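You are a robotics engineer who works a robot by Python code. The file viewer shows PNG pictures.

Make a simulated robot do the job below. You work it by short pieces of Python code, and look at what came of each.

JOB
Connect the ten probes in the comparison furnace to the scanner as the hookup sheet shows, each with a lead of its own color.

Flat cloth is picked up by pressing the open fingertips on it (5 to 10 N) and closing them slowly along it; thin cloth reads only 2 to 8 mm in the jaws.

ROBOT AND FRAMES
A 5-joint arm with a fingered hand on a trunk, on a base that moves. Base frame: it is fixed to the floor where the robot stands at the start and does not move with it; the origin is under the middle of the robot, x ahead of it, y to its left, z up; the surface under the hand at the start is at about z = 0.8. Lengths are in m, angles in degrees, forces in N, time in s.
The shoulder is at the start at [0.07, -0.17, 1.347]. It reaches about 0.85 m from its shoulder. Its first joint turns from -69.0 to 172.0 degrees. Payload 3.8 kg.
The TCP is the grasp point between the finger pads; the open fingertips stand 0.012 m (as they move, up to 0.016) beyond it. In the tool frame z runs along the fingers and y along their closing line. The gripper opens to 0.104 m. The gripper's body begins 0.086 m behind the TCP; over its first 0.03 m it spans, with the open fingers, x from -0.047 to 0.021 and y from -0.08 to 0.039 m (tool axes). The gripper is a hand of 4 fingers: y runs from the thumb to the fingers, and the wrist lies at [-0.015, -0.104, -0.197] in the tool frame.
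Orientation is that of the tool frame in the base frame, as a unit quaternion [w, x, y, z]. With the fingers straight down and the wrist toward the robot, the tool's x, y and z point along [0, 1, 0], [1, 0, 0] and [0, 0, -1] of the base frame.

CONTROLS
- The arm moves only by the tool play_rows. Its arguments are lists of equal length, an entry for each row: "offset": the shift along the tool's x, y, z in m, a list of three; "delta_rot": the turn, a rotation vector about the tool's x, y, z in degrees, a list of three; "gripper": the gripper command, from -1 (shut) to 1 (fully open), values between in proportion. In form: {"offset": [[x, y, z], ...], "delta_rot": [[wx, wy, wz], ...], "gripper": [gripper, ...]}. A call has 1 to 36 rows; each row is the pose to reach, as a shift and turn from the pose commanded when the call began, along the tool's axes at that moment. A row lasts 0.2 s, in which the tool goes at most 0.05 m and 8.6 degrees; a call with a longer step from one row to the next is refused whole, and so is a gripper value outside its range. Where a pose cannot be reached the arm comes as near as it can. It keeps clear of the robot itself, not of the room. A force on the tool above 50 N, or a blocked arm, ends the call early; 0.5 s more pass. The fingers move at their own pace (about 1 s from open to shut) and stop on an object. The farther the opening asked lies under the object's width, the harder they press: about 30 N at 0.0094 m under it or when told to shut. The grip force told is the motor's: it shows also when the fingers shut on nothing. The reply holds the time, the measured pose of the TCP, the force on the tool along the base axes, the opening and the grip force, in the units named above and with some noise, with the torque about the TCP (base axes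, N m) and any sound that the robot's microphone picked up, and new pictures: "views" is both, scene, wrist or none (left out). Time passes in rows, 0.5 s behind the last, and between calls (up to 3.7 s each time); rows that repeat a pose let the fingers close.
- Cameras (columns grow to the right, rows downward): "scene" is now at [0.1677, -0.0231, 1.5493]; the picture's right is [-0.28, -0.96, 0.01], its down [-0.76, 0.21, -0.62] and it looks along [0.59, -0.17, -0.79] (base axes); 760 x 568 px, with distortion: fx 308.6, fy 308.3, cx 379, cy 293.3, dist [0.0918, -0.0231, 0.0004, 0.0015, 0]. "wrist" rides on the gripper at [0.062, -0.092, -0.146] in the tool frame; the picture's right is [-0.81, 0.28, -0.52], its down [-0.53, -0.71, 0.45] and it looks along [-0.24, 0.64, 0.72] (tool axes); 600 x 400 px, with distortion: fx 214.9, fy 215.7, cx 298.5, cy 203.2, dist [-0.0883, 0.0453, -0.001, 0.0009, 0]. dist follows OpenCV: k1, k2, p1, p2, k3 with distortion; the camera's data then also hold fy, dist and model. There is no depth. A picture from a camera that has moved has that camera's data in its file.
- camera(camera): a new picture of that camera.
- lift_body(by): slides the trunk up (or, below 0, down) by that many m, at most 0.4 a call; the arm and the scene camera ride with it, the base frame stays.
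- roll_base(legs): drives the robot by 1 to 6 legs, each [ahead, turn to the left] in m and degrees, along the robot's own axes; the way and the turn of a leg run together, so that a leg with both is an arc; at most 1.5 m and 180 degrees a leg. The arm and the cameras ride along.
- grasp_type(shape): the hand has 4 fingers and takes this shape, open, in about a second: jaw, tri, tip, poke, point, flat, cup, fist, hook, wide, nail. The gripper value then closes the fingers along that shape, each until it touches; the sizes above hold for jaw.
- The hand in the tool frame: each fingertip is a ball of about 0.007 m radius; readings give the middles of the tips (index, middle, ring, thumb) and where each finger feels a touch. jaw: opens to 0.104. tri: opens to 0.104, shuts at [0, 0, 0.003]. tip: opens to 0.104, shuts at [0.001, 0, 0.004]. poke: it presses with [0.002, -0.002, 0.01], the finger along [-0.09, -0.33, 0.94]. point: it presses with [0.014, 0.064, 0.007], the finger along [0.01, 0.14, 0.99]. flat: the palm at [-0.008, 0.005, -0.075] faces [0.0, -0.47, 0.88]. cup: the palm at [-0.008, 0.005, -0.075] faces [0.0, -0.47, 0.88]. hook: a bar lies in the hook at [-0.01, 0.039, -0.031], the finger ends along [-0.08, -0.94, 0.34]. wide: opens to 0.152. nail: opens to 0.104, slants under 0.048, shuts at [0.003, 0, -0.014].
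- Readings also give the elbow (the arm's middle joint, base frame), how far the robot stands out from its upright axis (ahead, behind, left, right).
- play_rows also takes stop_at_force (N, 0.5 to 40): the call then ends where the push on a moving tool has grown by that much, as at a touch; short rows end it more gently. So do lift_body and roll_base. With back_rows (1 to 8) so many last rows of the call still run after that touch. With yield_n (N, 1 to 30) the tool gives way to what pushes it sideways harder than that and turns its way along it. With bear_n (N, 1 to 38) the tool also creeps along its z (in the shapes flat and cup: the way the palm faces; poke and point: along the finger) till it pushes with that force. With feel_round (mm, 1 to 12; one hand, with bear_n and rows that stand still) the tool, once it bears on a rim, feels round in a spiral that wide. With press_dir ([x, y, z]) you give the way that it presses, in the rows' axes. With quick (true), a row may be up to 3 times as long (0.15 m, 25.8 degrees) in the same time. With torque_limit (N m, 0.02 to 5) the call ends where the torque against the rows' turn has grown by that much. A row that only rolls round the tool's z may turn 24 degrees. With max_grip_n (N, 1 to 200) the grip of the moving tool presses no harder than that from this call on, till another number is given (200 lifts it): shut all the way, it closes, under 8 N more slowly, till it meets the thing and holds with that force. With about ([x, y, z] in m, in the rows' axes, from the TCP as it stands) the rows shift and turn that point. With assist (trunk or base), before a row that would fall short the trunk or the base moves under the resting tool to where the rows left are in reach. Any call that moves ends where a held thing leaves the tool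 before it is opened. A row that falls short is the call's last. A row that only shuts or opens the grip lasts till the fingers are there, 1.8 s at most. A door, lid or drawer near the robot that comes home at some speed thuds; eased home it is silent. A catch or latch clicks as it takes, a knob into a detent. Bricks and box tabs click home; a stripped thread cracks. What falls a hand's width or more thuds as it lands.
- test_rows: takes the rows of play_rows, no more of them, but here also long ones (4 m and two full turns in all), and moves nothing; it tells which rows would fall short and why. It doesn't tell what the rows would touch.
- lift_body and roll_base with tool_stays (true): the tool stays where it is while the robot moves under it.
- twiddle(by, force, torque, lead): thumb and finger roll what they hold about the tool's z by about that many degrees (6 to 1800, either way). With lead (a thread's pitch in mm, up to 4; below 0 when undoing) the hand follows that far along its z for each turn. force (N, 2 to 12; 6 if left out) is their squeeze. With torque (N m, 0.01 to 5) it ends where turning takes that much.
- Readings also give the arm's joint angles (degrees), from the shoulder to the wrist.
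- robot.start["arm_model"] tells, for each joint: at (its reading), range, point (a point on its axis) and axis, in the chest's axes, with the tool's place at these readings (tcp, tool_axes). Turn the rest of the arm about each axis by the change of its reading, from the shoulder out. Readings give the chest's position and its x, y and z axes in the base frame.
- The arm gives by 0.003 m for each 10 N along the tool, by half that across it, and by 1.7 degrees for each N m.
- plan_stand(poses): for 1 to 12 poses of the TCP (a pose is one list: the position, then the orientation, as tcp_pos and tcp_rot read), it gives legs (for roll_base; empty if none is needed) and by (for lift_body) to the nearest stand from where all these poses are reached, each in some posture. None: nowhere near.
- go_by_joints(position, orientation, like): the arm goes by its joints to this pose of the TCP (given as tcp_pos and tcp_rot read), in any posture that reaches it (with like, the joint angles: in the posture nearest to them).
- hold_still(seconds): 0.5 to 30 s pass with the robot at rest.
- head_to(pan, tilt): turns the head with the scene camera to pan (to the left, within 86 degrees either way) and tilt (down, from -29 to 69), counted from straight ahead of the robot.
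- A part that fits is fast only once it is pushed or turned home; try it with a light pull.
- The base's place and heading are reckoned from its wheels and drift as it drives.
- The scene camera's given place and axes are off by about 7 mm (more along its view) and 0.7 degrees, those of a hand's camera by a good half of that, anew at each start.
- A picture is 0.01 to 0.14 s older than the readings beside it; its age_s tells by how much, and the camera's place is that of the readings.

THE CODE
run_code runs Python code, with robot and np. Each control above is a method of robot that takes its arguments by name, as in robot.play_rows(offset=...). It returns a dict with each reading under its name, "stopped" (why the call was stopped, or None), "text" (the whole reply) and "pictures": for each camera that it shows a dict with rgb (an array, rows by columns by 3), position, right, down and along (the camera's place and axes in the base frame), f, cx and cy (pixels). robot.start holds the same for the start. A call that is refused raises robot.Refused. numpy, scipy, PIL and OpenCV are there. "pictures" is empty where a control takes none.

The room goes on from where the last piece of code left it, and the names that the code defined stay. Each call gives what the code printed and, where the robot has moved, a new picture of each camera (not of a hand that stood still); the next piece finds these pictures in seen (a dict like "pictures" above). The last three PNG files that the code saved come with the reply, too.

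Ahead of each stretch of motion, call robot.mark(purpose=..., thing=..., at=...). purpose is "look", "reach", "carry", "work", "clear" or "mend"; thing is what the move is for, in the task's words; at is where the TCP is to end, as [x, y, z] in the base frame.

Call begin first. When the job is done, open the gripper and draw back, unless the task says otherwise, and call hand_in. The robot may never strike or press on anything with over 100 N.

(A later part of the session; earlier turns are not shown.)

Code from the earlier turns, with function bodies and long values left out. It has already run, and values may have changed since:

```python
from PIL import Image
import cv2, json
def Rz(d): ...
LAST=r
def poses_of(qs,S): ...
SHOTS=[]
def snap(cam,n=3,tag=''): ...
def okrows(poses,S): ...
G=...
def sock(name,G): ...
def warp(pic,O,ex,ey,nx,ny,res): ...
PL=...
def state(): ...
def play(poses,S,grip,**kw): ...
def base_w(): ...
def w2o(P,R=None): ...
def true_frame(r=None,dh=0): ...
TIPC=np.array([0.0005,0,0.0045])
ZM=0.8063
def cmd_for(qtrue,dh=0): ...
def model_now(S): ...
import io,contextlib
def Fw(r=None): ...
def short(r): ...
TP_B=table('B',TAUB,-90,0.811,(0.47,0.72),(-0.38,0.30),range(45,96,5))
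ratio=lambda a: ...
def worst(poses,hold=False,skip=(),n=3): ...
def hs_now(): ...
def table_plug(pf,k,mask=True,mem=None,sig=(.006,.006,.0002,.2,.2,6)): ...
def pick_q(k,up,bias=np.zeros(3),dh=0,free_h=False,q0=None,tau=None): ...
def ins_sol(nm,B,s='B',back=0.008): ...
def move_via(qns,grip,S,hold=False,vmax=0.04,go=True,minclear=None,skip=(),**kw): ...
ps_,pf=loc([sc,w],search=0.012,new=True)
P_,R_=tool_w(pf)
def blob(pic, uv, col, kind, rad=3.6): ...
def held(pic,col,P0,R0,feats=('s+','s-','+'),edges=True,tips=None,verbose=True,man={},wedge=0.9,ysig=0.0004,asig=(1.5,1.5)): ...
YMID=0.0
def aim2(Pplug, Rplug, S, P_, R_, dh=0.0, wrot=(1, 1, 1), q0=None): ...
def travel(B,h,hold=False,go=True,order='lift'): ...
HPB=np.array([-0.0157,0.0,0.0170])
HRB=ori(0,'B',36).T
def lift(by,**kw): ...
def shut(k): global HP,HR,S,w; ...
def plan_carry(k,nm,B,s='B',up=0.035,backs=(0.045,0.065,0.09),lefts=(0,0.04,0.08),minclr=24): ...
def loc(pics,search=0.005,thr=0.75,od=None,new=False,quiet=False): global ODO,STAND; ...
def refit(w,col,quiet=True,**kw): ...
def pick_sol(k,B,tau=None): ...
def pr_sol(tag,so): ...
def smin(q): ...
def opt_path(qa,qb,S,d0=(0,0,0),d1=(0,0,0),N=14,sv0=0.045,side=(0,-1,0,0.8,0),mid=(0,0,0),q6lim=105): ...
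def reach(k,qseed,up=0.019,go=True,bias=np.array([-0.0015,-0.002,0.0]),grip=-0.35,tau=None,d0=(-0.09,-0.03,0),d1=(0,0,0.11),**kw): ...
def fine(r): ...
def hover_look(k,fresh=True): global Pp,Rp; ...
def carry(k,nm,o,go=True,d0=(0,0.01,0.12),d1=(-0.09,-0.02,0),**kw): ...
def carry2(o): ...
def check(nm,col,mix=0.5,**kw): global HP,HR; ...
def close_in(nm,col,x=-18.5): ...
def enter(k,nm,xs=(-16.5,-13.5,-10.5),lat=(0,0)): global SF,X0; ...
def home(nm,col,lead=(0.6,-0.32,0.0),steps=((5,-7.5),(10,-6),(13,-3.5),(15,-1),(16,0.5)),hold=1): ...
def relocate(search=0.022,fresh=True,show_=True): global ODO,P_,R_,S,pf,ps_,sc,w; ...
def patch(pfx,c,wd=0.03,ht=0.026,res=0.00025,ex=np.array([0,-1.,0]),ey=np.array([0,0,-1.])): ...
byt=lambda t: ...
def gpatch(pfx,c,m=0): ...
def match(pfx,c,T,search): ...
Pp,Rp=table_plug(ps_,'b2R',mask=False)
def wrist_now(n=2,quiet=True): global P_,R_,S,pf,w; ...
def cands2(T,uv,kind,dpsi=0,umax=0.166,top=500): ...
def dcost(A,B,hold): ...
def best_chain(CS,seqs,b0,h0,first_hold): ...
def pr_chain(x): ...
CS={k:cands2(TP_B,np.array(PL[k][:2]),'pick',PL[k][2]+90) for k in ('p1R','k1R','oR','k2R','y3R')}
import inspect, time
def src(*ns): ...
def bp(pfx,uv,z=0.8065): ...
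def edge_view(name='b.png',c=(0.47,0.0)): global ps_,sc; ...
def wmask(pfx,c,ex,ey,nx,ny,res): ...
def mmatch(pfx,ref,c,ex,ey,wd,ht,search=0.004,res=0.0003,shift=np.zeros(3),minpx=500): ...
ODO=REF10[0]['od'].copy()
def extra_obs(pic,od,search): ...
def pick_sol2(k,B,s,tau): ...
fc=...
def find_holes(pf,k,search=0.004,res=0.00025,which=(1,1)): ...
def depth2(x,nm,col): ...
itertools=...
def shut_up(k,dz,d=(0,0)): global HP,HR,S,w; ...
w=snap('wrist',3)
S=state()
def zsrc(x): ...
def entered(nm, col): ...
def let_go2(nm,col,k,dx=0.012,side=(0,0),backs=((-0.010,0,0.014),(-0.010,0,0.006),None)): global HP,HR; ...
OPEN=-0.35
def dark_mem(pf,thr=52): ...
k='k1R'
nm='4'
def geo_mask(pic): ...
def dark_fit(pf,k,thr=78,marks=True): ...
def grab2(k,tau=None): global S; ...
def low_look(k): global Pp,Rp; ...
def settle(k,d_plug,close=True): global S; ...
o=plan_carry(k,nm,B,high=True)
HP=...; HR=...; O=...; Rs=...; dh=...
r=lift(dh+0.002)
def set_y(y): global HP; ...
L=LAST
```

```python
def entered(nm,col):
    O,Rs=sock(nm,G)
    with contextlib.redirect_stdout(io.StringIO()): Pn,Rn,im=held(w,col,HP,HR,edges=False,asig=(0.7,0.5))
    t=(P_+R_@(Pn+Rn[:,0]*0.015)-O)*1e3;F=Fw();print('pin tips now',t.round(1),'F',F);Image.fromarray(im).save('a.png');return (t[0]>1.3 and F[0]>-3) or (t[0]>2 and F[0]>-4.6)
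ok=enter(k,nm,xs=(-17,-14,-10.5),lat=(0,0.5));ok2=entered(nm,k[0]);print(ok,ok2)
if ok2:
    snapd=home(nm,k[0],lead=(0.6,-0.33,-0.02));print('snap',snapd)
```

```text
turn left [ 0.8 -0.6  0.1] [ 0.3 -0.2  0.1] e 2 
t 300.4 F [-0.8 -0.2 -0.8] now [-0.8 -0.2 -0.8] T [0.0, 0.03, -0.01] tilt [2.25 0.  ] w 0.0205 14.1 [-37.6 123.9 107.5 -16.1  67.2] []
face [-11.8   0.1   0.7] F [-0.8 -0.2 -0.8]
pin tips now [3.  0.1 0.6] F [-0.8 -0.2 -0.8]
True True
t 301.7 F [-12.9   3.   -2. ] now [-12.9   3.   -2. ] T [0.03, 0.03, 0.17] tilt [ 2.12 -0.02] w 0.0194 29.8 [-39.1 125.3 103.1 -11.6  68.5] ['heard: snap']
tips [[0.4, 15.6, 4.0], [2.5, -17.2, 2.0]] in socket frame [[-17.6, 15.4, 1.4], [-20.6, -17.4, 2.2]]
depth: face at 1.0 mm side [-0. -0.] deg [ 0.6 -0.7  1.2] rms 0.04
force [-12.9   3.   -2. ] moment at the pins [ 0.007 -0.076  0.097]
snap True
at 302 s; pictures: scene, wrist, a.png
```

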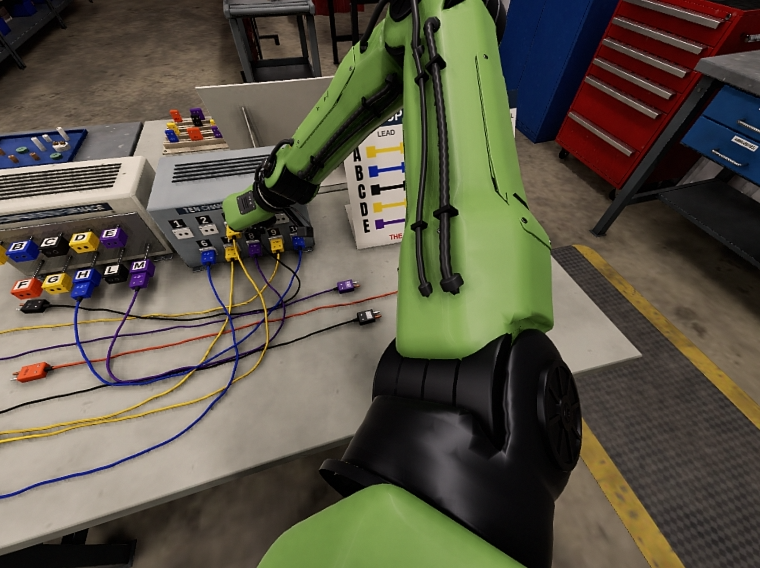

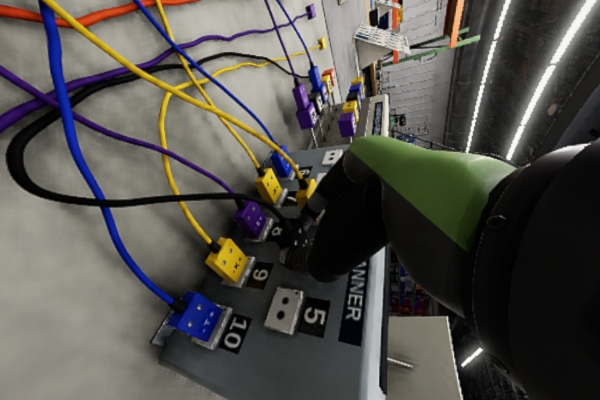

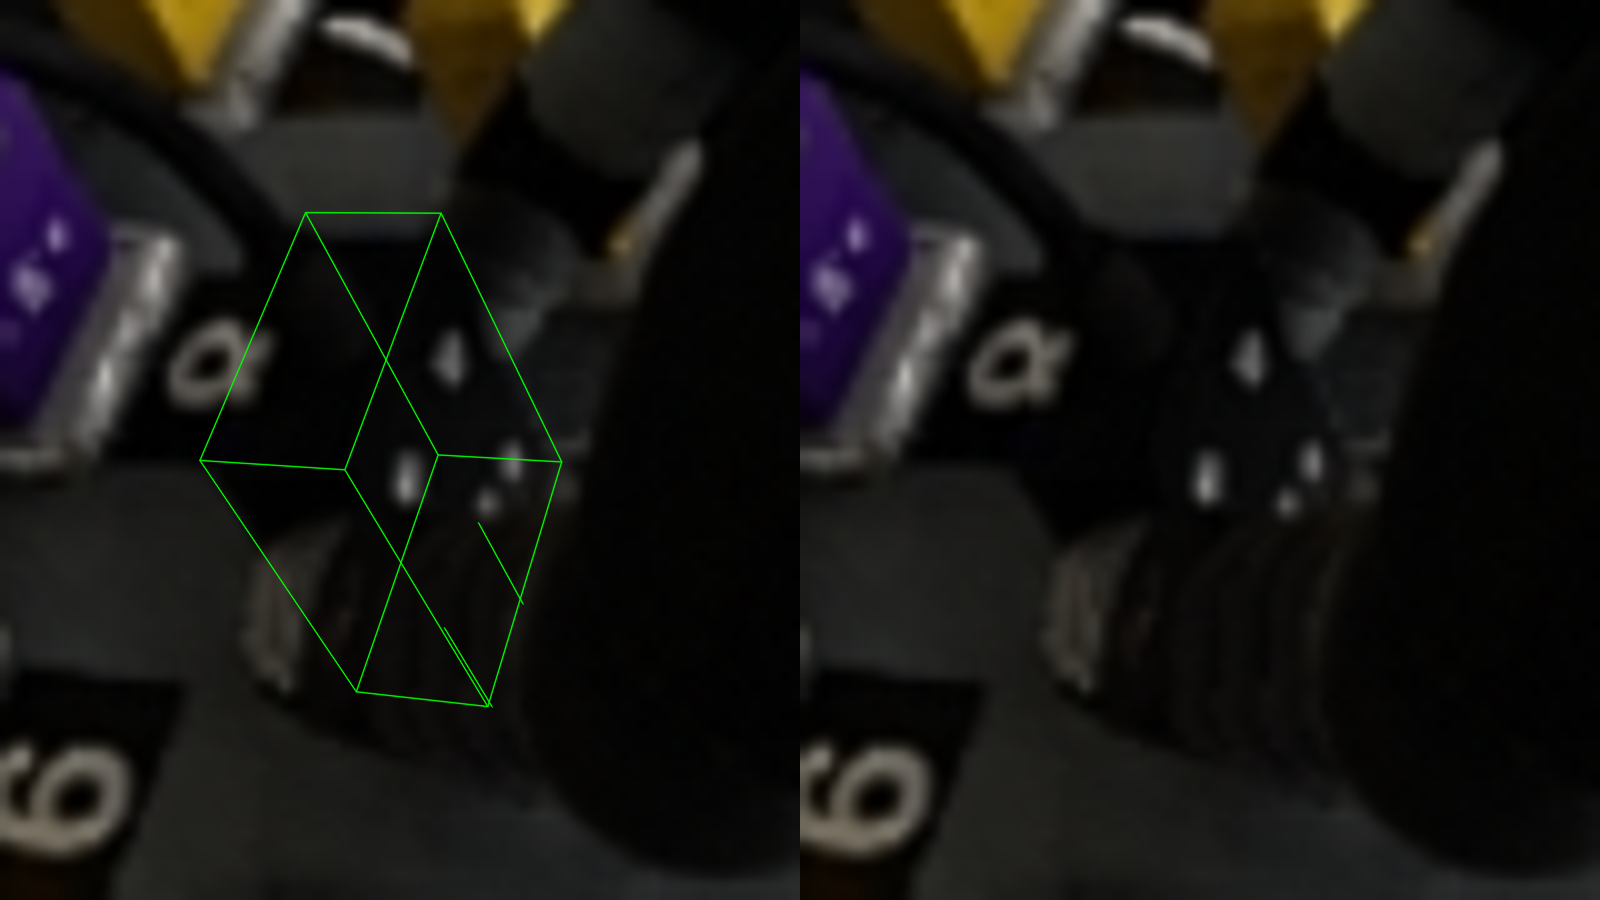

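```python
r=let_go2(nm,k[0],k);HP,HR=HPB.copy(),HRB.copy()
wrist_now(2);sc=snap('scene',3);ps_,=loc([sc])
Pa,Ra=table_plug(ps_,'p1R');Pa,Ra=dark_fit(ps_,'k2R',marks=False)
x=[s for s in SHOTS if s['cam']=='wrist' and s['read']['clock']==289.8][-1];x_=dict(x,**x['pose']);table_plug(x_,'oR',mask=False)
for kk in ('p1R','k2R','oR'): CS[kk]=cands2(TP_B,np.array(PL[kk][:2]),'pick',PL[kk][2]+90)
seqs=[[x for k_ in perm for x in (k_,{'p1R':'5','oR':'2','k2R':'1'}[k_])]+['endR'] for perm in itertools.permutations(['k2R','p1R','oR'])]
res=best_chain(CS,seqs,base_w(),hs_now(),False)
for x in res[:3]: pr_chain(x)
Image.fromarray(warp(ps_,np.array([0.68,-0.3,0.8065]),np.array([0,-1.,0]),np.array([-1.,0,0]),1200,700,0.0005)).save('b.png')
```

```text
t 304.0 F [ 1.  -0.2 -0.1] now [ 1.  -0.2 -0.1] T [0.0, 0.03, -0.02] tilt [2.24 0.01] w 0.0353 0.0 [-34.5 120.6 108.6 -16.3  63.6] []
loc ['1,2,B,D,E,F,G,*****'] rms 0.06 pe [[-0.9, -0.9, 0.1, 0.0, 0.1, -0.1]] base [ 0.132 -0.295 46.961]
p1R centre [ 0.7342 -0.3547] psi -91.1 moved [-0.6  1.7] sd [0.4 0.8] 2.0 rms 0.18
k2R centre [ 0.6304 -0.3828] psi -78.9 moved [-5.6 -7.8] sd [0.4 0.7] 2.0 rms 0.50
k2R centre [ 0.6306 -0.3837] psi -76.8 moved [ 0.2 -1. ] sd [0.5 0.7] 1.8 rms 0.49
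oR centre [ 0.6881 -0.5125] psi -86.7 moved [ 1.1 -1.5] sd [0.6 0.2] 0.4 rms 0.19
total 16.2
  oR   [ 0.15  -0.293 48.269] c 0.0 e 14 h 1.251 ru 1.1 ratio 0.34 m 18
  2    [ 0.155 -0.297 70.   ] c 0.4 e 13 h 1.258 ru 1.7 ratio 0.15 m 28
  p1R  [ 0.16  -0.294 68.925] c 0.0 e 17 h 1.314 ru 1.3 ratio 0.40 m 15
  5    [ 0.13  -0.372 50.   ] c 0.2 e 8 h 1.104 ru 2.2 ratio 0.19 m 25
  k2R  [ 0.115 -0.376 83.165] c 0.2 e 19 h 1.290 ru 2.1 ratio 0.36 m 9
  1    [ 0.13  -0.272 65.   ] c 0.0 e 12 h 1.173 ru 1.6 ratio 0.17 m 22
  endR [ 0.16  0.1  85.  ] c 0.0 e 0 h 1.300 ru 0.0 ratio 1.00 m 0
total 17.1
  oR   [ 0.15  -0.293 48.269] c 0.0 e 14 h 1.251 ru 1.1 ratio 0.34 m 18
  2    [ 0.155 -0.297 70.   ] c 0.4 e 13 h 1.258 ru 1.7 ratio 0.15 m 28
  k2R  [ 0.127 -0.425 88.165] c 0.3 e 20 h 1.299 ru 2.1 ratio 0.38 m 10
  1    [ 0.155 -0.322 70.   ] c 0.0 e 12 h 1.184 ru 0.7 ratio 0.21 m 20
  p1R  [ 0.16  -0.319 68.925] c 0.0 e 17 h 1.297 ru 1.3 ratio 0.39 m 10
  5    [ 0.155 -0.322 60.   ] c 2.2 e 15 h 1.290 ru 2.8 ratio 0.17 m 29
  endR [ 0.16  0.1  85.  ] c 0.0 e 0 h 1.300 ru 0.0 ratio 1.00 m 0
total 17.3
  k2R  [ 0.127 -0.425 88.165] c 0.3 e 20 h 1.299 ru 2.1 ratio 0.38 m 10
  1    [ 0.155 -0.322 70.   ] c 0.0 e 12 h 1.184 ru 0.7 ratio 0.21 m 20
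  p1R  [ 0.16  -0.319 68.925] c 0.0 e 17 h 1.297 ru 1.3 ratio 0.39 m 10
  5    [ 0.155 -0.322 60.   ] c 2.2 e 15 h 1.290 ru 2.8 ratio 0.17 m 29
  oR   [ 0.151 -0.318 58.269] c 0.2 e 12 h 1.283 ru 1.5 ratio 0.35 m 8
  2    [ 0.155 -0.322 60.   ] c 0.0 e 10 h 1.136 ru 0.8 ratio 0.28 m 21
  endR [ 0.16  0.1  85.  ] c 0.0 e 0 h 1.300 ru 0.0 ratio 1.00 m 0
at 304 s; pictures: scene, wrist, b.png
```

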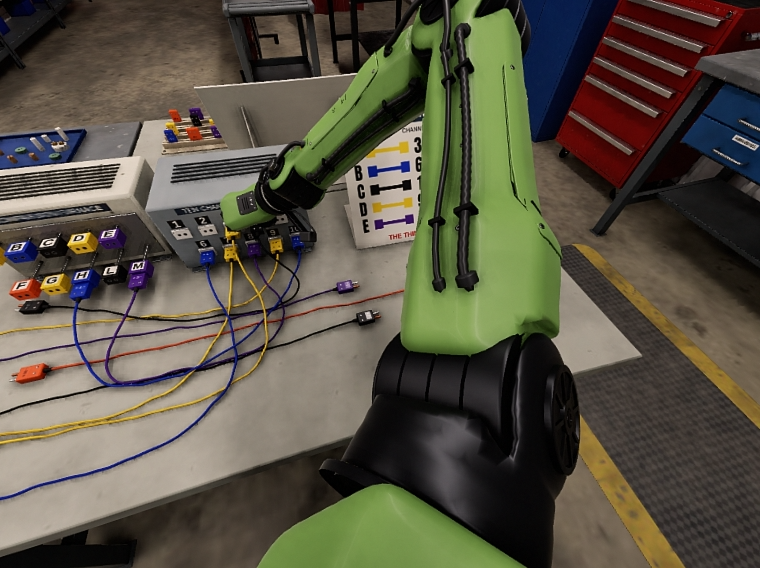

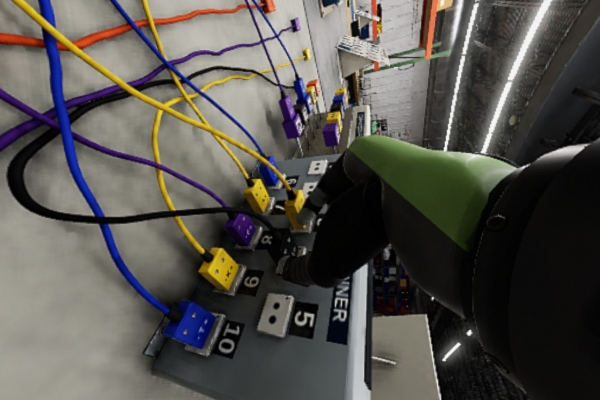

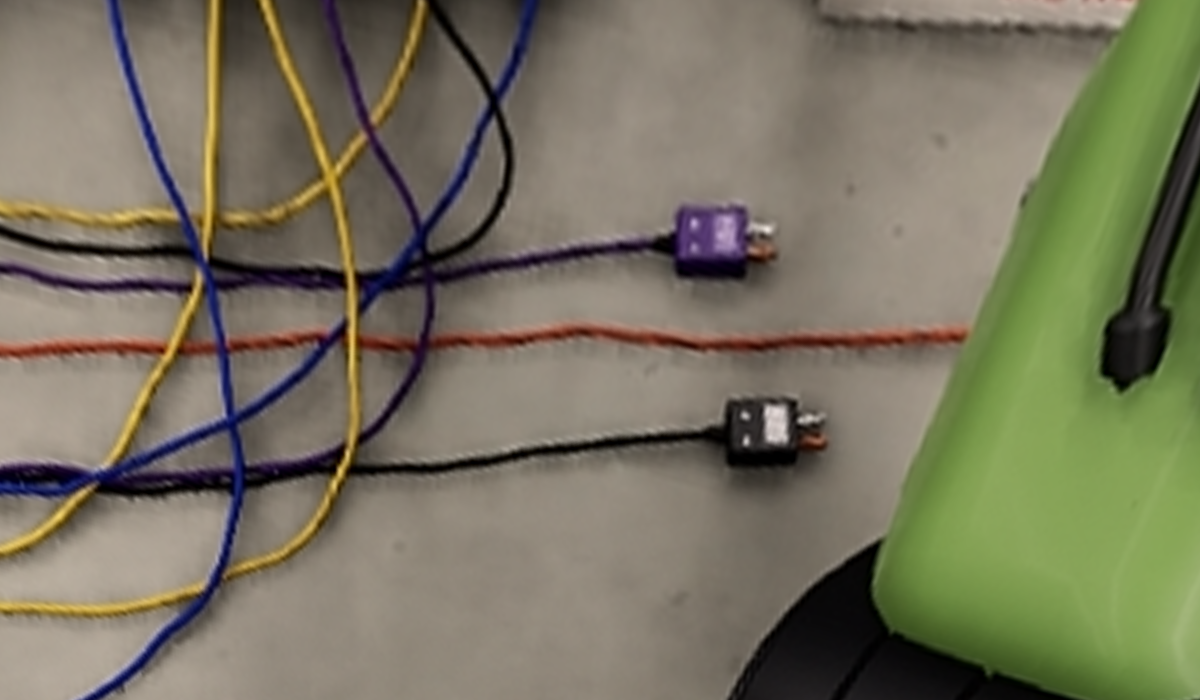

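```python
PL['k2R']=(0.638,-0.378,-87.5);b=base_w()
def row_(B,items):
    s=''
    for it in items:
        so=pick_sol(it,B) if it[-1] in 'RL' and len(it)>1 else ins_sol(it,B)
        if so: a=min(so,key=lambda a:a['ep']);s+='| %-3s e%2.0f h%.2f ru%.1f r%.2f m%2.0f '%(it,a['ep']*1e3,a['h'],a['ru'],ratio(a),a['m'])
        else: s+='| %-3s %26s'%(it,'')
    print(np.round(B,3),s)
for th in (40,43,47,51,55,59,63,67,71,75): row_((b[0],b[1],th),['oR','2','p1R','5','k2R','1'])
print()
for th in (40,43,47,51,55,59,63,67,71,75,80): row_((0.15,-0.335,th),['oR','2','p1R','5','k2R','1'])
```

```text
[ 0.132 -0.295 40.   ] | oR  e21 h1.20 ru0.6 r0.35 m14 | 2                             | p1R                           | 5   e 5 h1.11 ru3.3 r0.17 m17 | k2R                           | 1                             
[ 0.132 -0.295 43.   ] | oR  e18 h1.22 ru0.8 r0.35 m18 | 2                             | p1R                           | 5   e 6 h1.16 ru3.7 r0.14 m25 | k2R                           | 1                             
[ 0.132 -0.295 47.   ] | oR  e15 h1.25 ru1.0 r0.36 m22 | 2                             | p1R                           | 5   e 8 h1.21 ru5.1 r0.09 m26 | k2R                           | 1                             
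[ 0.132 -0.295 51.   ] | oR  e13 h1.27 ru1.2 r0.36 m18 | 2   e12 h1.12 ru1.3 r0.36 m 9 | p1R                           | 5   e11 h1.26 ru9.2 r0.05 m26 | k2R                           | 1                             
[ 0.132 -0.295 55.   ] | oR  e11 h1.29 ru1.3 r0.37 m12 | 2   e12 h1.17 ru1.4 r0.28 m18 | p1R                           | 5   e14 h1.30 ru8.0 r0.06 m26 | k2R                           | 1   e16 h1.13 ru1.1 r0.44 m 7 
[ 0.132 -0.295 59.   ] | oR  e10 h1.31 ru1.4 r0.38 m 7 | 2   e11 h1.20 ru1.5 r0.21 m22 | p1R e19 h1.23 ru0.8 r0.36 m 5 | 5   e19 h1.35 ru4.2 r0.12 m27 | k2R                           | 1   e16 h1.17 ru1.1 r0.35 m16 
[ 0.132 -0.295 63.   ] | oR                            | 2   e12 h1.24 ru2.0 r0.14 m22 | p1R e17 h1.28 ru0.9 r0.38 m12 | 5   e25 h1.40 ru3.0 r0.21 m30 | k2R                           | 1   e15 h1.21 ru1.2 r0.27 m19 
[ 0.132 -0.295 67.   ] | oR                            | 2   e15 h1.28 ru3.4 r0.07 m24 | p1R e19 h1.32 ru1.0 r0.41 m18 | 5   e31 h1.46 ru2.5 r0.29 m33 | k2R e22 h1.25 ru2.1 r0.34 m 4 | 1   e15 h1.24 ru1.4 r0.18 m20 
[ 0.132 -0.295 71.   ] | oR                            | 2   e18 h1.32 ru2.7 r0.12 m26 | p1R e22 h1.35 ru1.0 r0.43 m23 | 5                             | k2R e21 h1.28 ru2.1 r0.35 m 9 | 1   e16 h1.27 ru2.3 r0.10 m22 
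[ 0.132 -0.295 75.   ] | oR                            | 2   e24 h1.38 ru1.9 r0.25 m31 | p1R e26 h1.38 ru1.0 r0.46 m28 | 5                             | k2R e20 h1.30 ru2.1 r0.37 m11 | 1   e19 h1.31 ru2.7 r0.09 m25 

[ 0.15  -0.335 40.   ] | oR                            | 2                             | p1R                           | 5   e 1 h1.07 ru2.1 r0.23 m 8 | k2R                           | 1                             
[ 0.15  -0.335 43.   ] | oR                            | 2                             | p1R                           | 5   e 3 h1.12 ru2.3 r0.20 m16 | k2R                           | 1                             
[ 0.15  -0.335 47.   ] | oR  e21 h1.21 ru1.1 r0.33 m10 | 2                             | p1R                           | 5   e 4 h1.18 ru2.5 r0.15 m27 | k2R                           | 1                             
[ 0.15  -0.335 51.   ] | oR  e18 h1.24 ru1.3 r0.34 m14 | 2                             | p1R                           | 5   e 6 h1.22 ru3.3 r0.10 m26 | k2R                           | 1                             
[ 0.15  -0.335 55.   ] | oR  e16 h1.26 ru1.5 r0.35 m17 | 2   e13 h1.15 ru1.0 r0.42 m 9 | p1R                           | 5   e10 h1.27 ru4.9 r0.07 m25 | k2R                           | 1                             
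[ 0.15  -0.335 59.   ] | oR  e14 h1.28 ru1.6 r0.36 m12 | 2   e13 h1.18 ru0.9 r0.33 m18 | p1R                           | 5   e12 h1.32 ru3.9 r0.09 m26 | k2R                           | 1   e18 h1.16 ru0.9 r0.52 m 7 
[ 0.15  -0.335 63.   ] | oR  e13 h1.30 ru1.7 r0.37 m 7 | 2   e11 h1.22 ru0.9 r0.25 m20 | p1R                           | 5   e18 h1.37 ru2.6 r0.18 m29 | k2R                           | 1   e17 h1.19 ru0.9 r0.42 m15 
[ 0.15  -0.335 67.   ] | oR                            | 2   e12 h1.25 ru1.1 r0.16 m21 | p1R e18 h1.27 ru1.1 r0.38 m 6 | 5   e25 h1.43 ru2.1 r0.30 m33 | k2R                           | 1   e16 h1.22 ru0.8 r0.32 m17 
[ 0.15  -0.335 71.   ] | oR                            | 2   e14 h1.29 ru1.8 r0.09 m23 | p1R e18 h1.31 ru1.2 r0.40 m13 | 5                             | k2R                           | 1   e15 h1.25 ru0.9 r0.22 m18 
[ 0.15  -0.335 75.   ] | oR                            | 2   e17 h1.33 ru1.6 r0.15 m27 | p1R e21 h1.35 ru1.2 r0.43 m19 | 5                             | k2R                           | 1   e16 h1.28 ru1.2 r0.12 m20 
[ 0.15  -0.335 80.   ] | oR                            | 2   e27 h1.43 ru1.4 r0.42 m37 | p1R e27 h1.39 ru1.2 r0.46 m26 | 5                             | k2R e22 h1.30 ru2.2 r0.37 m 8 | 1   e19 h1.33 ru1.4 r0.14 m25
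at 304 s; pictures: none, as the robot has not moved
```

```python
k='oR';nm='2'
a_=min(pick_sol(k,base_w(),38),key=lambda a:a['ep']);pr_sol('pick',[a_])
robot.mark(purpose='reach',thing='orange lead for channel 2',at=w2o(np.array([*PL[k][:2],0.812])).tolist())
travel(base_w(),a_['h'])
r=reach(k,a_['q'],go=True)
if fine(r): hover_look(k);print(zsrc(w))
```

```text
pick e 15 h 1.247 ru 1.0 ratio 0.35 m 21 [-41.  64. 122. -94.  69.]
dh 0.097 legs [] base u max 0.132 leg clear 0.262
[('plug4', 3, 3, 0), ('plug3', 5, 0, 0), ('scanner', 20, 8, 0)] [('scanner', 38, 3, 0), ('plug4', 96, 3, 0), ('plug3', 98, 0, 0)] hand ends [ 0.852 -0.194  1.02 ]
t 305.6 F [-0.3  0.7 -0.8] now [-0.3  0.7 -0.8] T [-0.01, 0.01, -0.02] tilt [2.25 0.02] w 0.0353 0.1 [-34.7 121.  109.1 -16.9  64.1] []
pick q [-41.  64. 122. -94.  70.] turn err [ 0. -0.  0.] e 17
min sv 0.041
path rows 19 offset [2, 3, 4, 10, 20, 32, 39, 34, 20, 21, 21, 21, 20, 19, 18, 18, 17, 17, 18] min ratio 0.11 centres [4.8, 4.0, 0.8, -4.0, -2.4, -1.6] clear [('table', 20, 0, 18), ('scanner', 40, 3, 0), ('sheet', 56, 0, 10)] 
t 309.9 F [-0.   1.4  0.2] now [-0.   1.4  0.2] T [-0.01, 0.01, 0.02] tilt [2.24 0.01] w 0.0353 0.0 [-40.   64.8 124.6 -99.5  67.3] []
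loc [''] rms 0.06 pe  base [ 0.132 -0.295 46.953]
model-seen [ 0.6 -2.5 -0.9]
oR centre [ 0.6887 -0.5125] psi -87.2 moved [ 0.6 -0.1] sd [0.4 0.3] 0.7 rms 0.24
render fit [ 0.6881 -0.5117] -87.7
marks ['s+', 's-', '+', '-'] moved [ 7.8 -0.2 14.4] rms 2.07 centre [ 0.6915 -0.5126] psi -73.2
tip centre in plug frame [-21.3  -3.7  23. ]
[0.8328 0.8336 0.8327 1.2509]
at 310 s; pictures: scene, wrist, a.png
```

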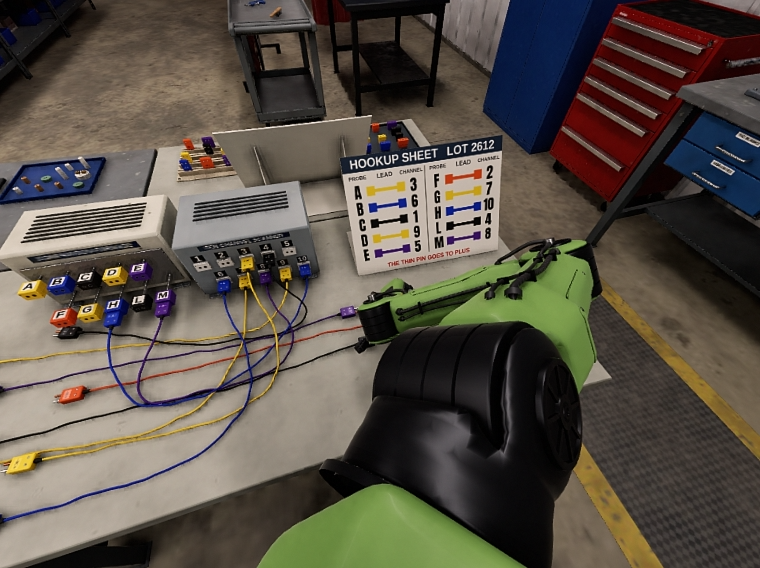

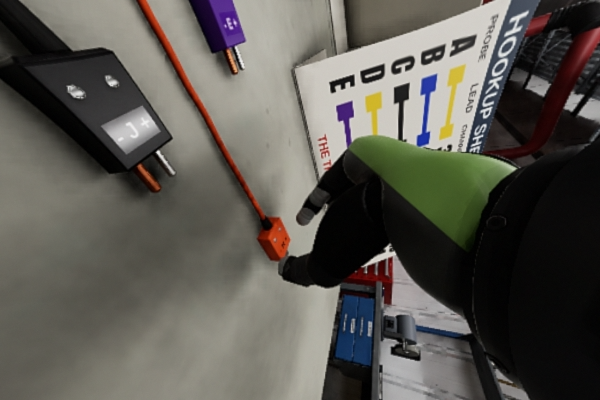

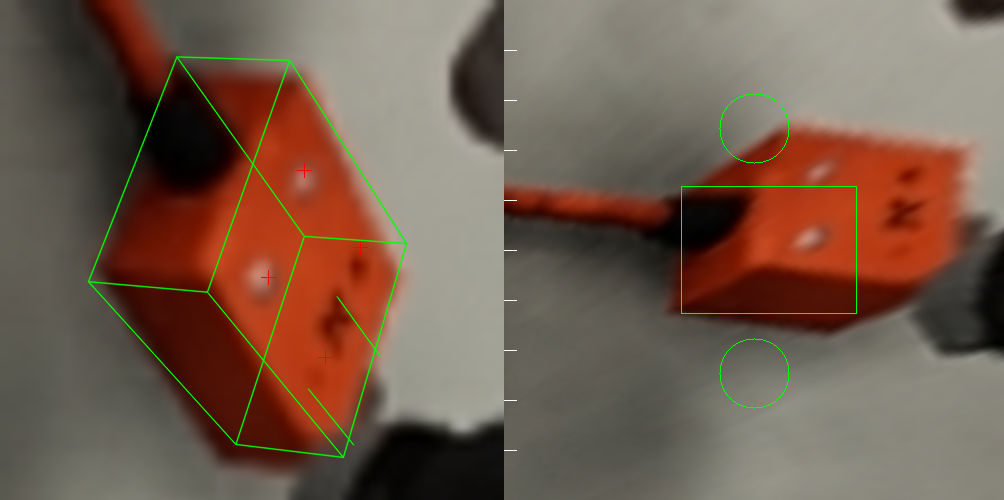

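```python
exec(inspect.getsource(blob).replace("if col=='y' and kind in'+-'","if col in 'yo' and kind in'+-'"))
PL[k]=(0.6881,-0.5117,-87.5);hover_look(k)
```

```text
loc [''] rms 0.06 pe  base [ 0.132 -0.295 46.953]
model-seen [ 0.6 -2.5 -0.9]
oR centre [ 0.6887 -0.5125] psi -87.1 moved [ 0.6 -0.8] sd [0.4 0.3] 0.7 rms 0.23
render fit [ 0.6881 -0.5117] -87.6
marks ['s+', 's-', '+', '-'] moved [ 0.2 -0.4  0.6] rms 0.27 centre [ 0.6881 -0.5121] psi -87.1
tip centre in plug frame [-20.7  -2.5  23. ]
at 310 s; pictures: scene, wrist, a.png
```

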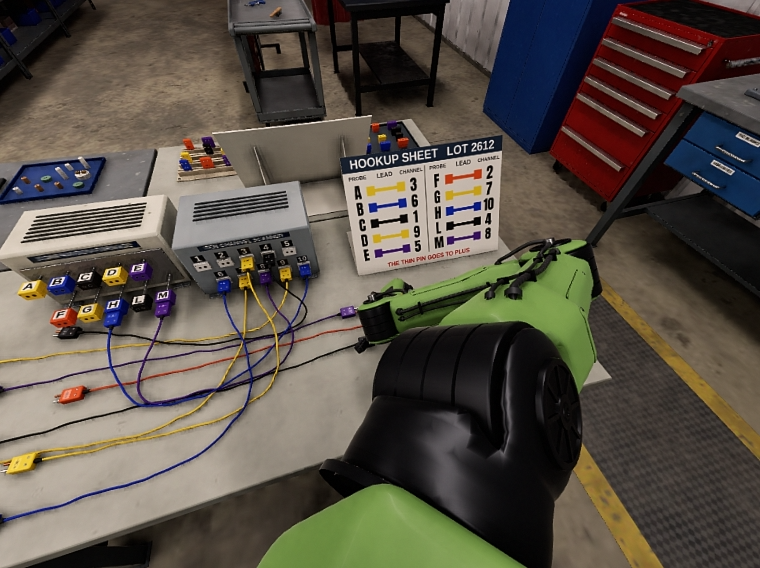

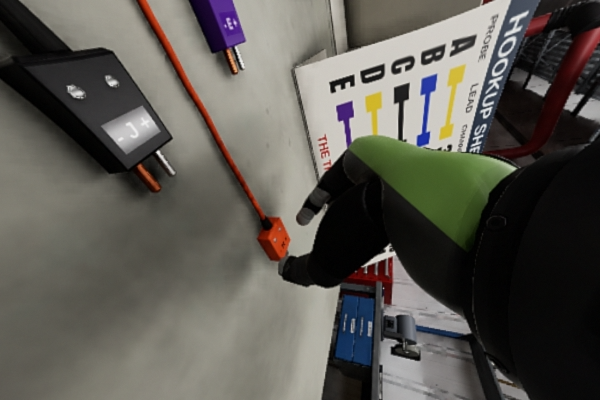

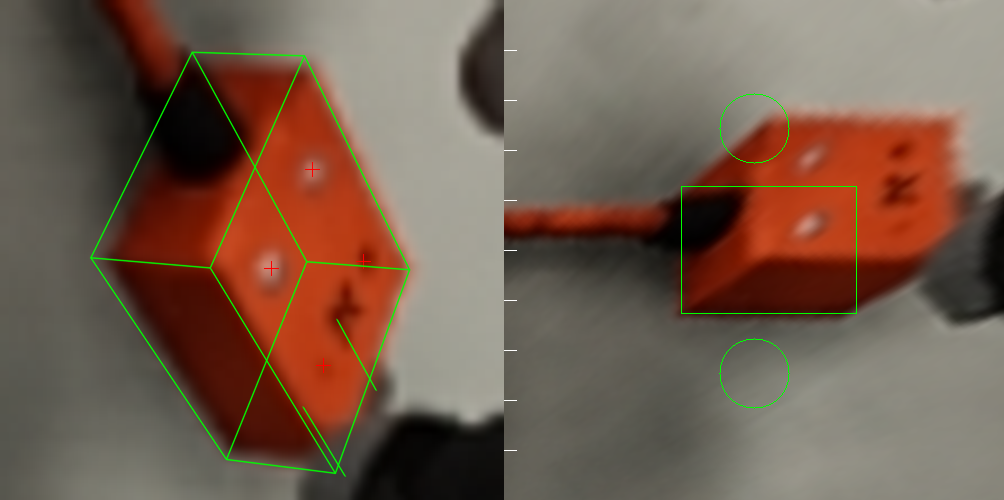

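```python
def low_centre(k,c0):
    # tip centre in the plug frame, with the height averaged over the hover picture and this one
    c1=np.array(PL[k][:2]);los=np.r_[c1,ZM+0.006]-pf['position'];hz=np.linalg.norm(los[:2]);dz=(c1-c0)@los[:2]/hz*(-los[2])/hz
    c=Rp.T@(P_+R_@TIPC-Pp+0.45*dz*los/(-los[2]))*1e3;print('height disagreement %.1f'%(dz*1e3),'tip centre',c.round(1),zsrc(w));return c
def grab2(k,tau=None):
    global S,C0
    C0=np.array(PL[k][:2]);bias=model_now(S)[0]-P_;qa,_,_,_=pick_q(k,0.007,bias,tau=tau);qb,_,e,_=pick_q(k,0.0,bias,q0=qa,tau=tau)
    ps=poses_of([cmd_for(qa)[0],cmd_for(qb)[0]],S);f=okrows(ps,S);print('turn err',e.round(1),'offset %.0f'%(cmd_for(qb)[1]*1e3),f or '')
    if f: return None
    r=play(ps,S,OPEN);short(r);low_look(k);c=low_centre(k,C0);tc=r.get('touch');print(tc)
    F=Fw(r);table_only=not tc or all(x is None or x[2]>0.007 for x in tc)
    if not r['stopped'] and -25<c[0]<-17 and abs(c[1])<2.6 and (c[2]<3.3 or tc) and F[2]<4.8 and table_only: return shut(k)
    print('NOT CLOSED')
r=grab2(k)
```

```text
turn err [ 0.  -0.1  0. ] offset 17 
t 310.7 F [-0.7 -0.9  0. ] now [-0.7 -0.9  0. ] T [0.0, 0.0, 0.02] tilt [2.24 0.01] w 0.0353 0.0 [-39.9  62.9 121.8 -95.   68.3] []
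oR centre [ 0.6897 -0.5117] psi -85.8 moved [1.6 0.1] sd [0.6 0.6] 0.9 rms 0.29
render fit [ 0.689 -0.512] -87.7
marks ['s+', 's-', '+'] moved [ 0.4 -0.5  0.6] rms 0.13 centre [ 0.6892 -0.5125] psi -87.1
tips in plug frame [[-21.8, 21.8, 4.2], [-22.8, -26.6, 5.1]] hand turn [-0.4 -2.  -0.1]
height disagreement 0.4 tip centre [-21.6  -1.6   3.1] [0.8131 0.8143 0.8127 1.2509]
None
t 311.8 F [-0.2 -0.1  0.3] now [-1.2 -0.7  0. ] T [0.0, 0.0, -0.01] tilt [2.25 0.01] w 0.0198 30.3 [-39.8  62.9 121.8 -95.   68.3] []
[[0.0004, 0.0161, 0.0042], [-0.0086, -0.0031, -0.0498], [-0.0249, -0.0063, -0.0577], [0.0006, -0.018, 0.0027]] [[0.001, 0.0115, 0.0041], None, None, [0.0016, -0.0125, 0.0026]]
held: pinch in plug [-22.1   0.4   3.3] tau 35.6 yaw -1.8 roll -1.1 res {'s+': [0.6, 0.0], 's-': [0.1, -0.2], '+': [-0.0, -3.6]} pin tip [-27.7  -2.5  27.7]
at 312 s; pictures: scene, wrist, a.png
```

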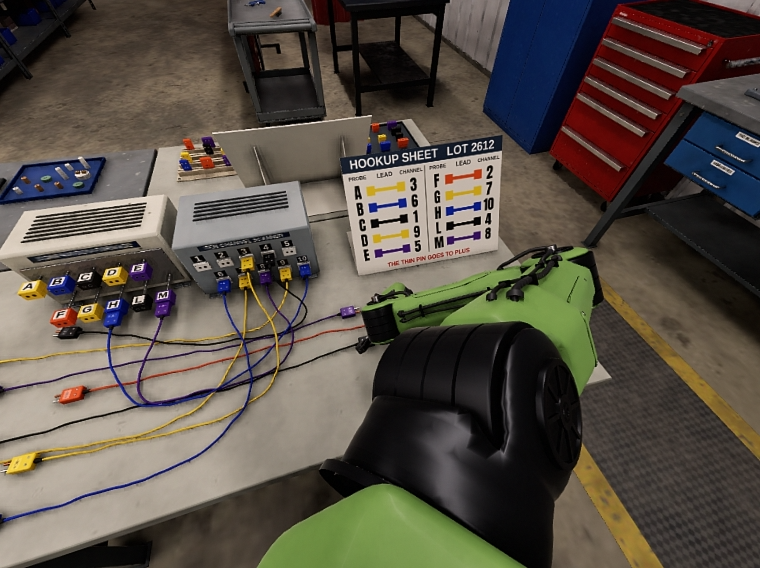

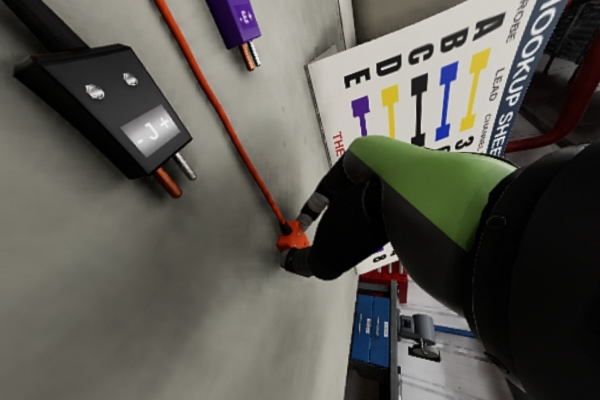

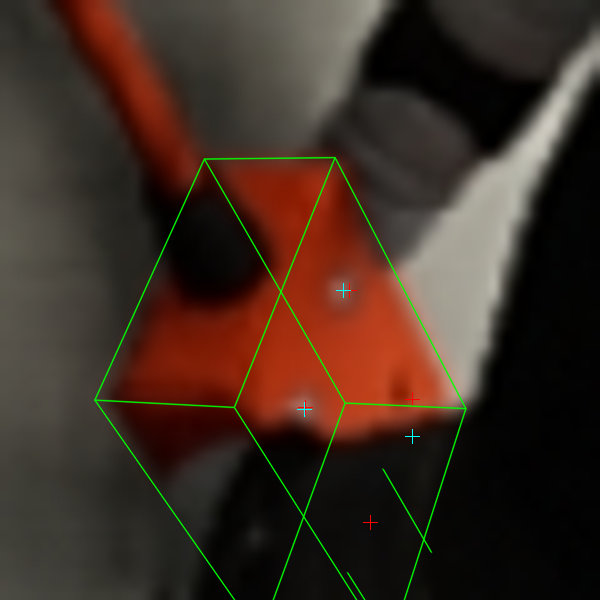

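```python
def blob(pic,uv,col,kind,rad=3.6):
    x=pic['rgb'].astype(float);c=np.array(uv,float)
    for it in range(4):
        i0,j0=int(round(c[0])),int(round(c[1]));X,Y=np.meshgrid(np.arange(i0-5,i0+6),np.arange(j0-5,j0+6));d=np.hypot(X-c[0],Y-c[1]);pt=x[np.clip(Y,0,x.shape[0]-1),np.clip(X,0,x.shape[1]-1)]
        ring=(d>2.4)&(d<4.2);bg=np.median(pt[ring],0)
        if col in 'yo' and kind in'+-':
            off=(pt[...,0]-pt[...,2])<0.3*(np.percentile(pt[...,0]-pt[...,2],80));off=cv2.dilate(off.astype(np.uint8),np.array([[0,1,0],[1,1,1],[0,1,0]],np.uint8))>0
            if (ring&~off).sum()<4: return None
            bg=np.median(pt[ring&~off],0);a=(bg[:2].sum()-pt[...,:2].sum(2))*~off
        elif col in 'yo': a=pt[...,2]/(pt[...,0]+15)-bg[2]/(bg[0]+15);a=a*(pt.sum(2)>0.5*bg.sum())
        else: a=(pt[...,:2].sum(2)-bg[:2].sum())
        a=np.clip(a,0,None);a=np.clip(a-0.25*a[d<2.2].max(),0,None)*np.clip((rad-0.8-d)/0.8,0,1)
        if a.sum()<=0: return None
        c=np.array([(a*X).sum(),(a*Y).sum()])/a.sum()
    return c
HP,HR,im=held(w,'o',HPB+[0.001,-0.001,0.001],HRB,asig=(1,0.7));HP,HR,im=refit(w,'o');Image.fromarray(im).save('a.png')
b=base_w()
for th in (58,60,62): row_((b[0],b[1],th),['2','p1R'])
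o=plan_carry(k,nm,np.array([b[0],b[1],61.]),high=True)
```

```text
held: pinch in plug [-22.    0.3   3.6] tau 38.9 yaw -0.7 roll -1.3 res {'s+': [0.5, -0.0], 's-': [0.1, -0.1], '+': [0.1, -0.3]} pin tip [-26.1  -1.7  29.5]
fits (pin tip in tool; tau): [([-26.3, -1.5, 29.4], 38.5), ([-27.0, -1.4, 29.7], 37.5), ([-26.9, -1.2, 29.7], 37.2)]
[ 0.132 -0.295 58.   ] | 2   e10 h1.19 ru1.4 r0.22 m23 | p1R                           
[ 0.132 -0.295 60.   ] | 2   e10 h1.21 ru1.5 r0.18 m23 | p1R e18 h1.24 ru0.8 r0.37 m 6 
[ 0.132 -0.295 62.   ] | 2   e11 h1.23 ru1.8 r0.14 m24 | p1R e17 h1.27 ru0.9 r0.38 m10 
stand [ 0.132 -0.295 61.   ] h 1.221 q [-43. 112. 103. -22.  64.] | back 0.090 left 0.00 dh 0.000 strain -0.211 legs [[0.0, 14.047]] [('plug4', 19, 15, 1), ('plug3', 22, 15, 2)] plug [[0.81, -0.26], [0.81, -0.24], [0.8, -0.21], [0.8, -0.19], [0.8, -0.16], [0.79, -0.14], [0.79, -0.12], [0.78, -0.1]]
at 312 s; pictures: scene, wrist, a.png
```

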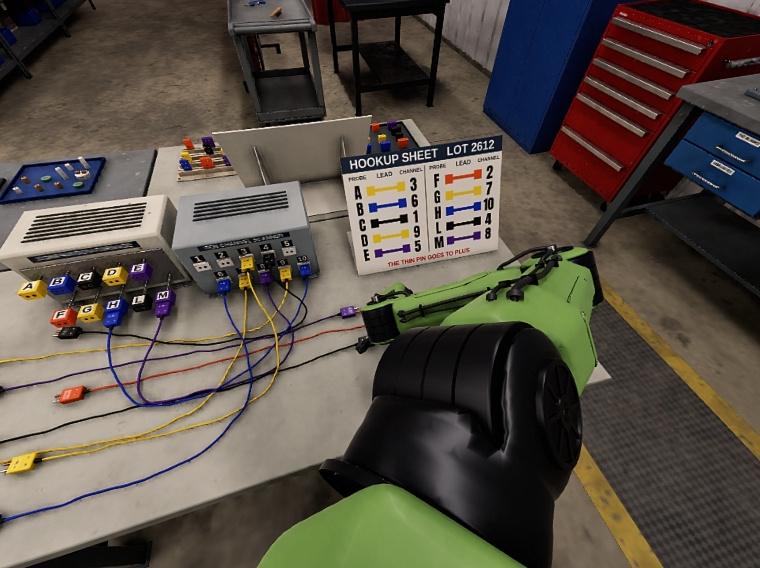

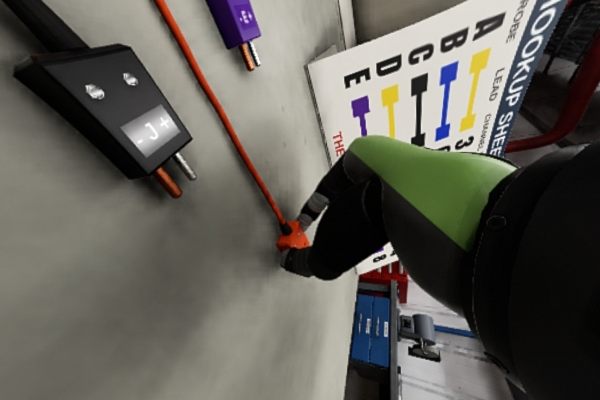

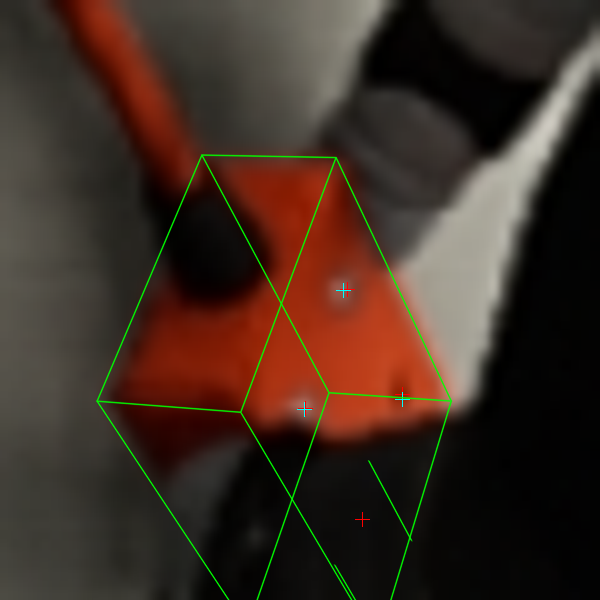

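```python
o=plan_carry(k,nm,np.array([b[0],b[1],60.5]),high=True)
r=carry(k,nm,o,d0=(0,0.02,0.14),d1=(-0.05,-0.05,0.02))
def report():
    global HP,HR,O,Rs,dh,fc
    HP,HR,im=refit(w,k[0]);Image.fromarray(im).save('a.png');L=LAST;print((np.array(L['fingertips'])[[0,3]]*1e3).round(1).tolist(),L.get('touch'),L['finger_force'])
    O,Rs=sock(nm,G);q,dh,e=aim2(O+Rs[:,0]*-0.006,Rs,S,P_,R_,None);d=Rz(ODO[2])@(true_frame(dh=dh)[0]-true_frame()[0]);fc=(P_+d+R_@HP-O)*1e3
    print('face now',((P_+R_@HP-O)*1e3).round(1),'dh %.4f'%dh,'face then',fc.round(1),worst([(P_+d*t,R_) for t in np.linspace(0,1,8)],True))
if r is not None: report()
```

```text
stand [ 0.132 -0.295 60.5  ] h 1.216 q [-43. 114. 104. -22.  65.] | back 0.090 left 0.00 dh 0.000 strain -0.215 legs [[0.0, 13.547]] [('plug4', 23, 15, 1), ('plug3', 28, 15, 2)] plug [[0.81, -0.25], [0.81, -0.23], [0.8, -0.2], [0.8, -0.17], [0.79, -0.15], [0.79, -0.12], [0.78, -0.1]]
min sv 0.033
path rows 14 offset [18, 20, 22, 24, 24, 23, 19, 17, 22, 14, 17, 13, 9, 8] min ratio 0.13 centres [2.4, 2.4, -5.6, -5.2, -4.4] (test doubts [5]) clear [('table', 15, 19, 0), ('plug4', 39, 0, 13), ('scanner', 43, 15, 13)] rows [5] fail
NOT RUN
HALT
at 312 s; pictures: scene, wrist
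```

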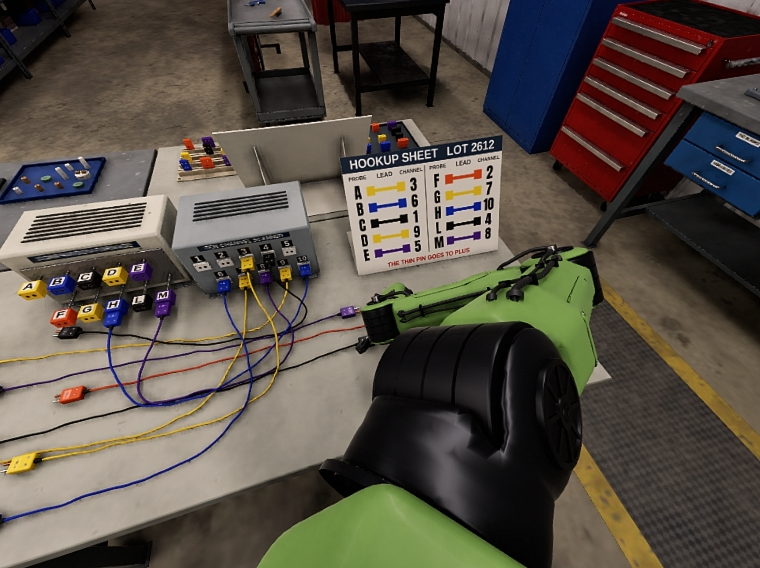

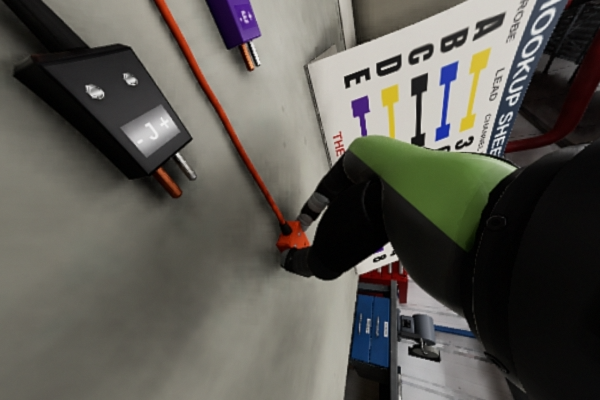

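```python
S=state();print(S['q'].round(1),S['res'],o['qn'].round())
for kw in (dict(d0=(0,0.02,0.12),d1=(-0.07,-0.04,0)),dict(d0=(0,0.02,0.12),d1=(-0.03,-0.08,0)),dict(d0=(0,0.02,0.12),d1=(-0.05,-0.05,0.02),sv0=0.06),dict(d0=(0,0.04,0.10),d1=(-0.04,-0.06,0),sv0=0.055)):
    V=opt_path(S['q'],o['qn'],S,**kw);print(kw,'%.3f'%min(smin(q) for q in V));move_via(V,-1,S,hold=True,go=False)
```

```text
[-39.5  61.1 114.2 -86.8  67.7] [-0.      0.0001 -0.0001 -0.0001 -0.0001  0.0001] [-40. 104. 114. -32.  57.]
{'d0': (0, 0.02, 0.12), 'd1': (-0.07, -0.04, 0)} 0.042
path rows 16 offset [17, 16, 17, 17, 18, 19, 20, 21, 20, 21, 36, 37, 23, 9, 8, 8] min ratio 0.13 centres [2.0, 2.0, 4.0, -7.2, -4.8] clear [('table', 8, 19, 0), ('plug4', 39, 0, 15), ('scanner', 43, 15, 15)] 
NOT RUN
{'d0': (0, 0.02, 0.12), 'd1': (-0.03, -0.08, 0)} 0.042
path rows 16 offset [17, 17, 17, 17, 18, 19, 20, 20, 20, 17, 29, 34, 22, 8, 8, 8] min ratio 0.13 centres [2.0, 2.4, 4.4, -8.0, -5.2] (test doubts [14]) clear [('table', 8, 19, 0), ('plug4', 39, 0, 15), ('scanner', 43, 15, 15)] 
NOT RUN
{'d0': (0, 0.02, 0.12), 'd1': (-0.05, -0.05, 0.02), 'sv0': 0.06} 0.045
path rows 15 offset [18, 20, 22, 24, 24, 24, 21, 16, 19, 22, 18, 17, 13, 9, 8] min ratio 0.13 centres [2.4, 2.8, -4.4, -5.2, -4.4, -4.4] clear [('table', 13, 19, 0), ('plug4', 39, 0, 14), ('scanner', 43, 15, 14)] 
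NOT RUN
{'d0': (0, 0.04, 0.1), 'd1': (-0.04, -0.06, 0), 'sv0': 0.055} 0.043
path rows 14 offset [18, 20, 22, 23, 23, 21, 15, 18, 21, 17, 16, 12, 9, 8] min ratio 0.13 centres [2.4, 2.4, -5.6, -5.2, -4.4] clear [('table', 14, 19, 0), ('plug4', 39, 0, 13), ('scanner', 43, 15, 13)] 
NOT RUN
at 312 s; pictures: scene, wrist
```

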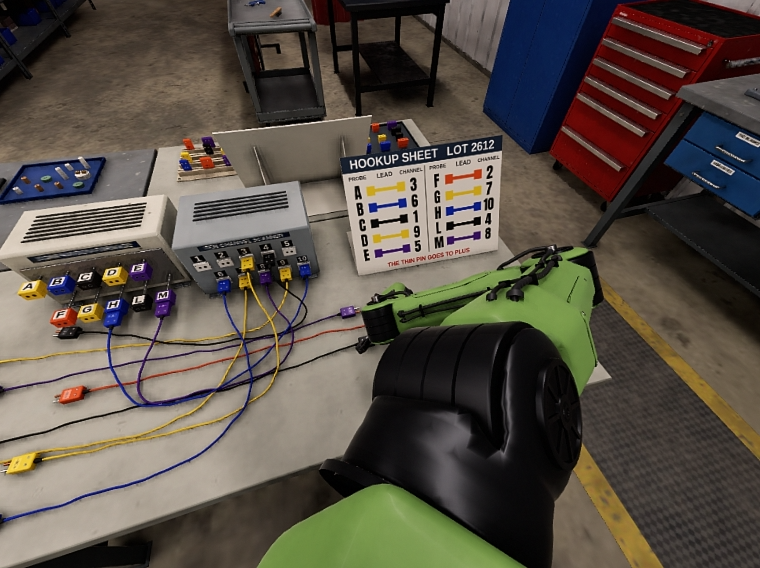

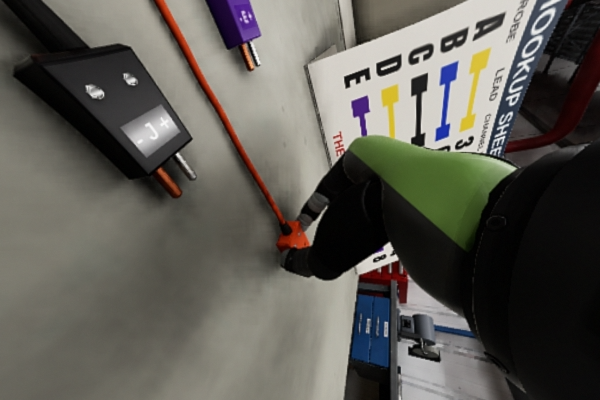

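```python
r=carry(k,nm,o,d0=(0,0.02,0.12),d1=(-0.05,-0.05,0.02),sv0=0.06)
if r is not None: report()
```

```text
min sv 0.045
path rows 15 offset [18, 20, 22, 24, 24, 24, 21, 16, 19, 22, 18, 17, 13, 9, 8] min ratio 0.13 centres [2.4, 2.8, -4.4, -5.2, -4.4, -4.4] clear [('table', 13, 19, 0), ('plug4', 39, 0, 14), ('scanner', 43, 15, 14)] 
t 315.4 F [-0.2 -0.3 -0.1] now [-0.2 -0.3 -0.1] T [0.0, 0.02, -0.02] tilt [2.24 0.02] w 0.0169 30.0 [-40.4 110.1 121.5 -40.3  61.5] []
drove [[0.0, 13.547]] None tilt [2.22 0.04] F [-0.2 -0.5 -1.5]
loc ['A,B,D,E,F,G,*', '2,G,****'] rms 0.08 pe [[-0.5, -0.1, -0.2, 0.0, 0.0, 0.0], [0.5, 0.1, 0.9, 0.2, -0.0, -0.0]] base [ 0.131 -0.292 60.697]
tool [ 0.7686 -0.0918  0.9466] model-seen [-2.3 -3.4 -2.2] hs 1.247 base off wheels [-0.001  0.001  0.117]
fits (pin tip in tool; tau): [([-26.8, -1.0, 28.3], 37.5), ([-27.1, -0.7, 28.8], 37.1), ([-26.8, 0.1, 29.0], 37.8)]
[[0.4, 16.1, 4.2], [0.2, -17.3, 3.9]] [[-0.0006, 0.0129, 0.0043], None, None, [-0.0001, -0.0132, 0.0032]] 30.3
face now [-91.4   5.6  35.1] dh -0.0294 face then [-92.4   6.1   5.8] [('plug3', 48, 16, 6), ('plug6', 64, 15, 7), ('plug7', 65, 16, 7)]
at 317 s; pictures: scene, wrist, b.png, a.png
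```

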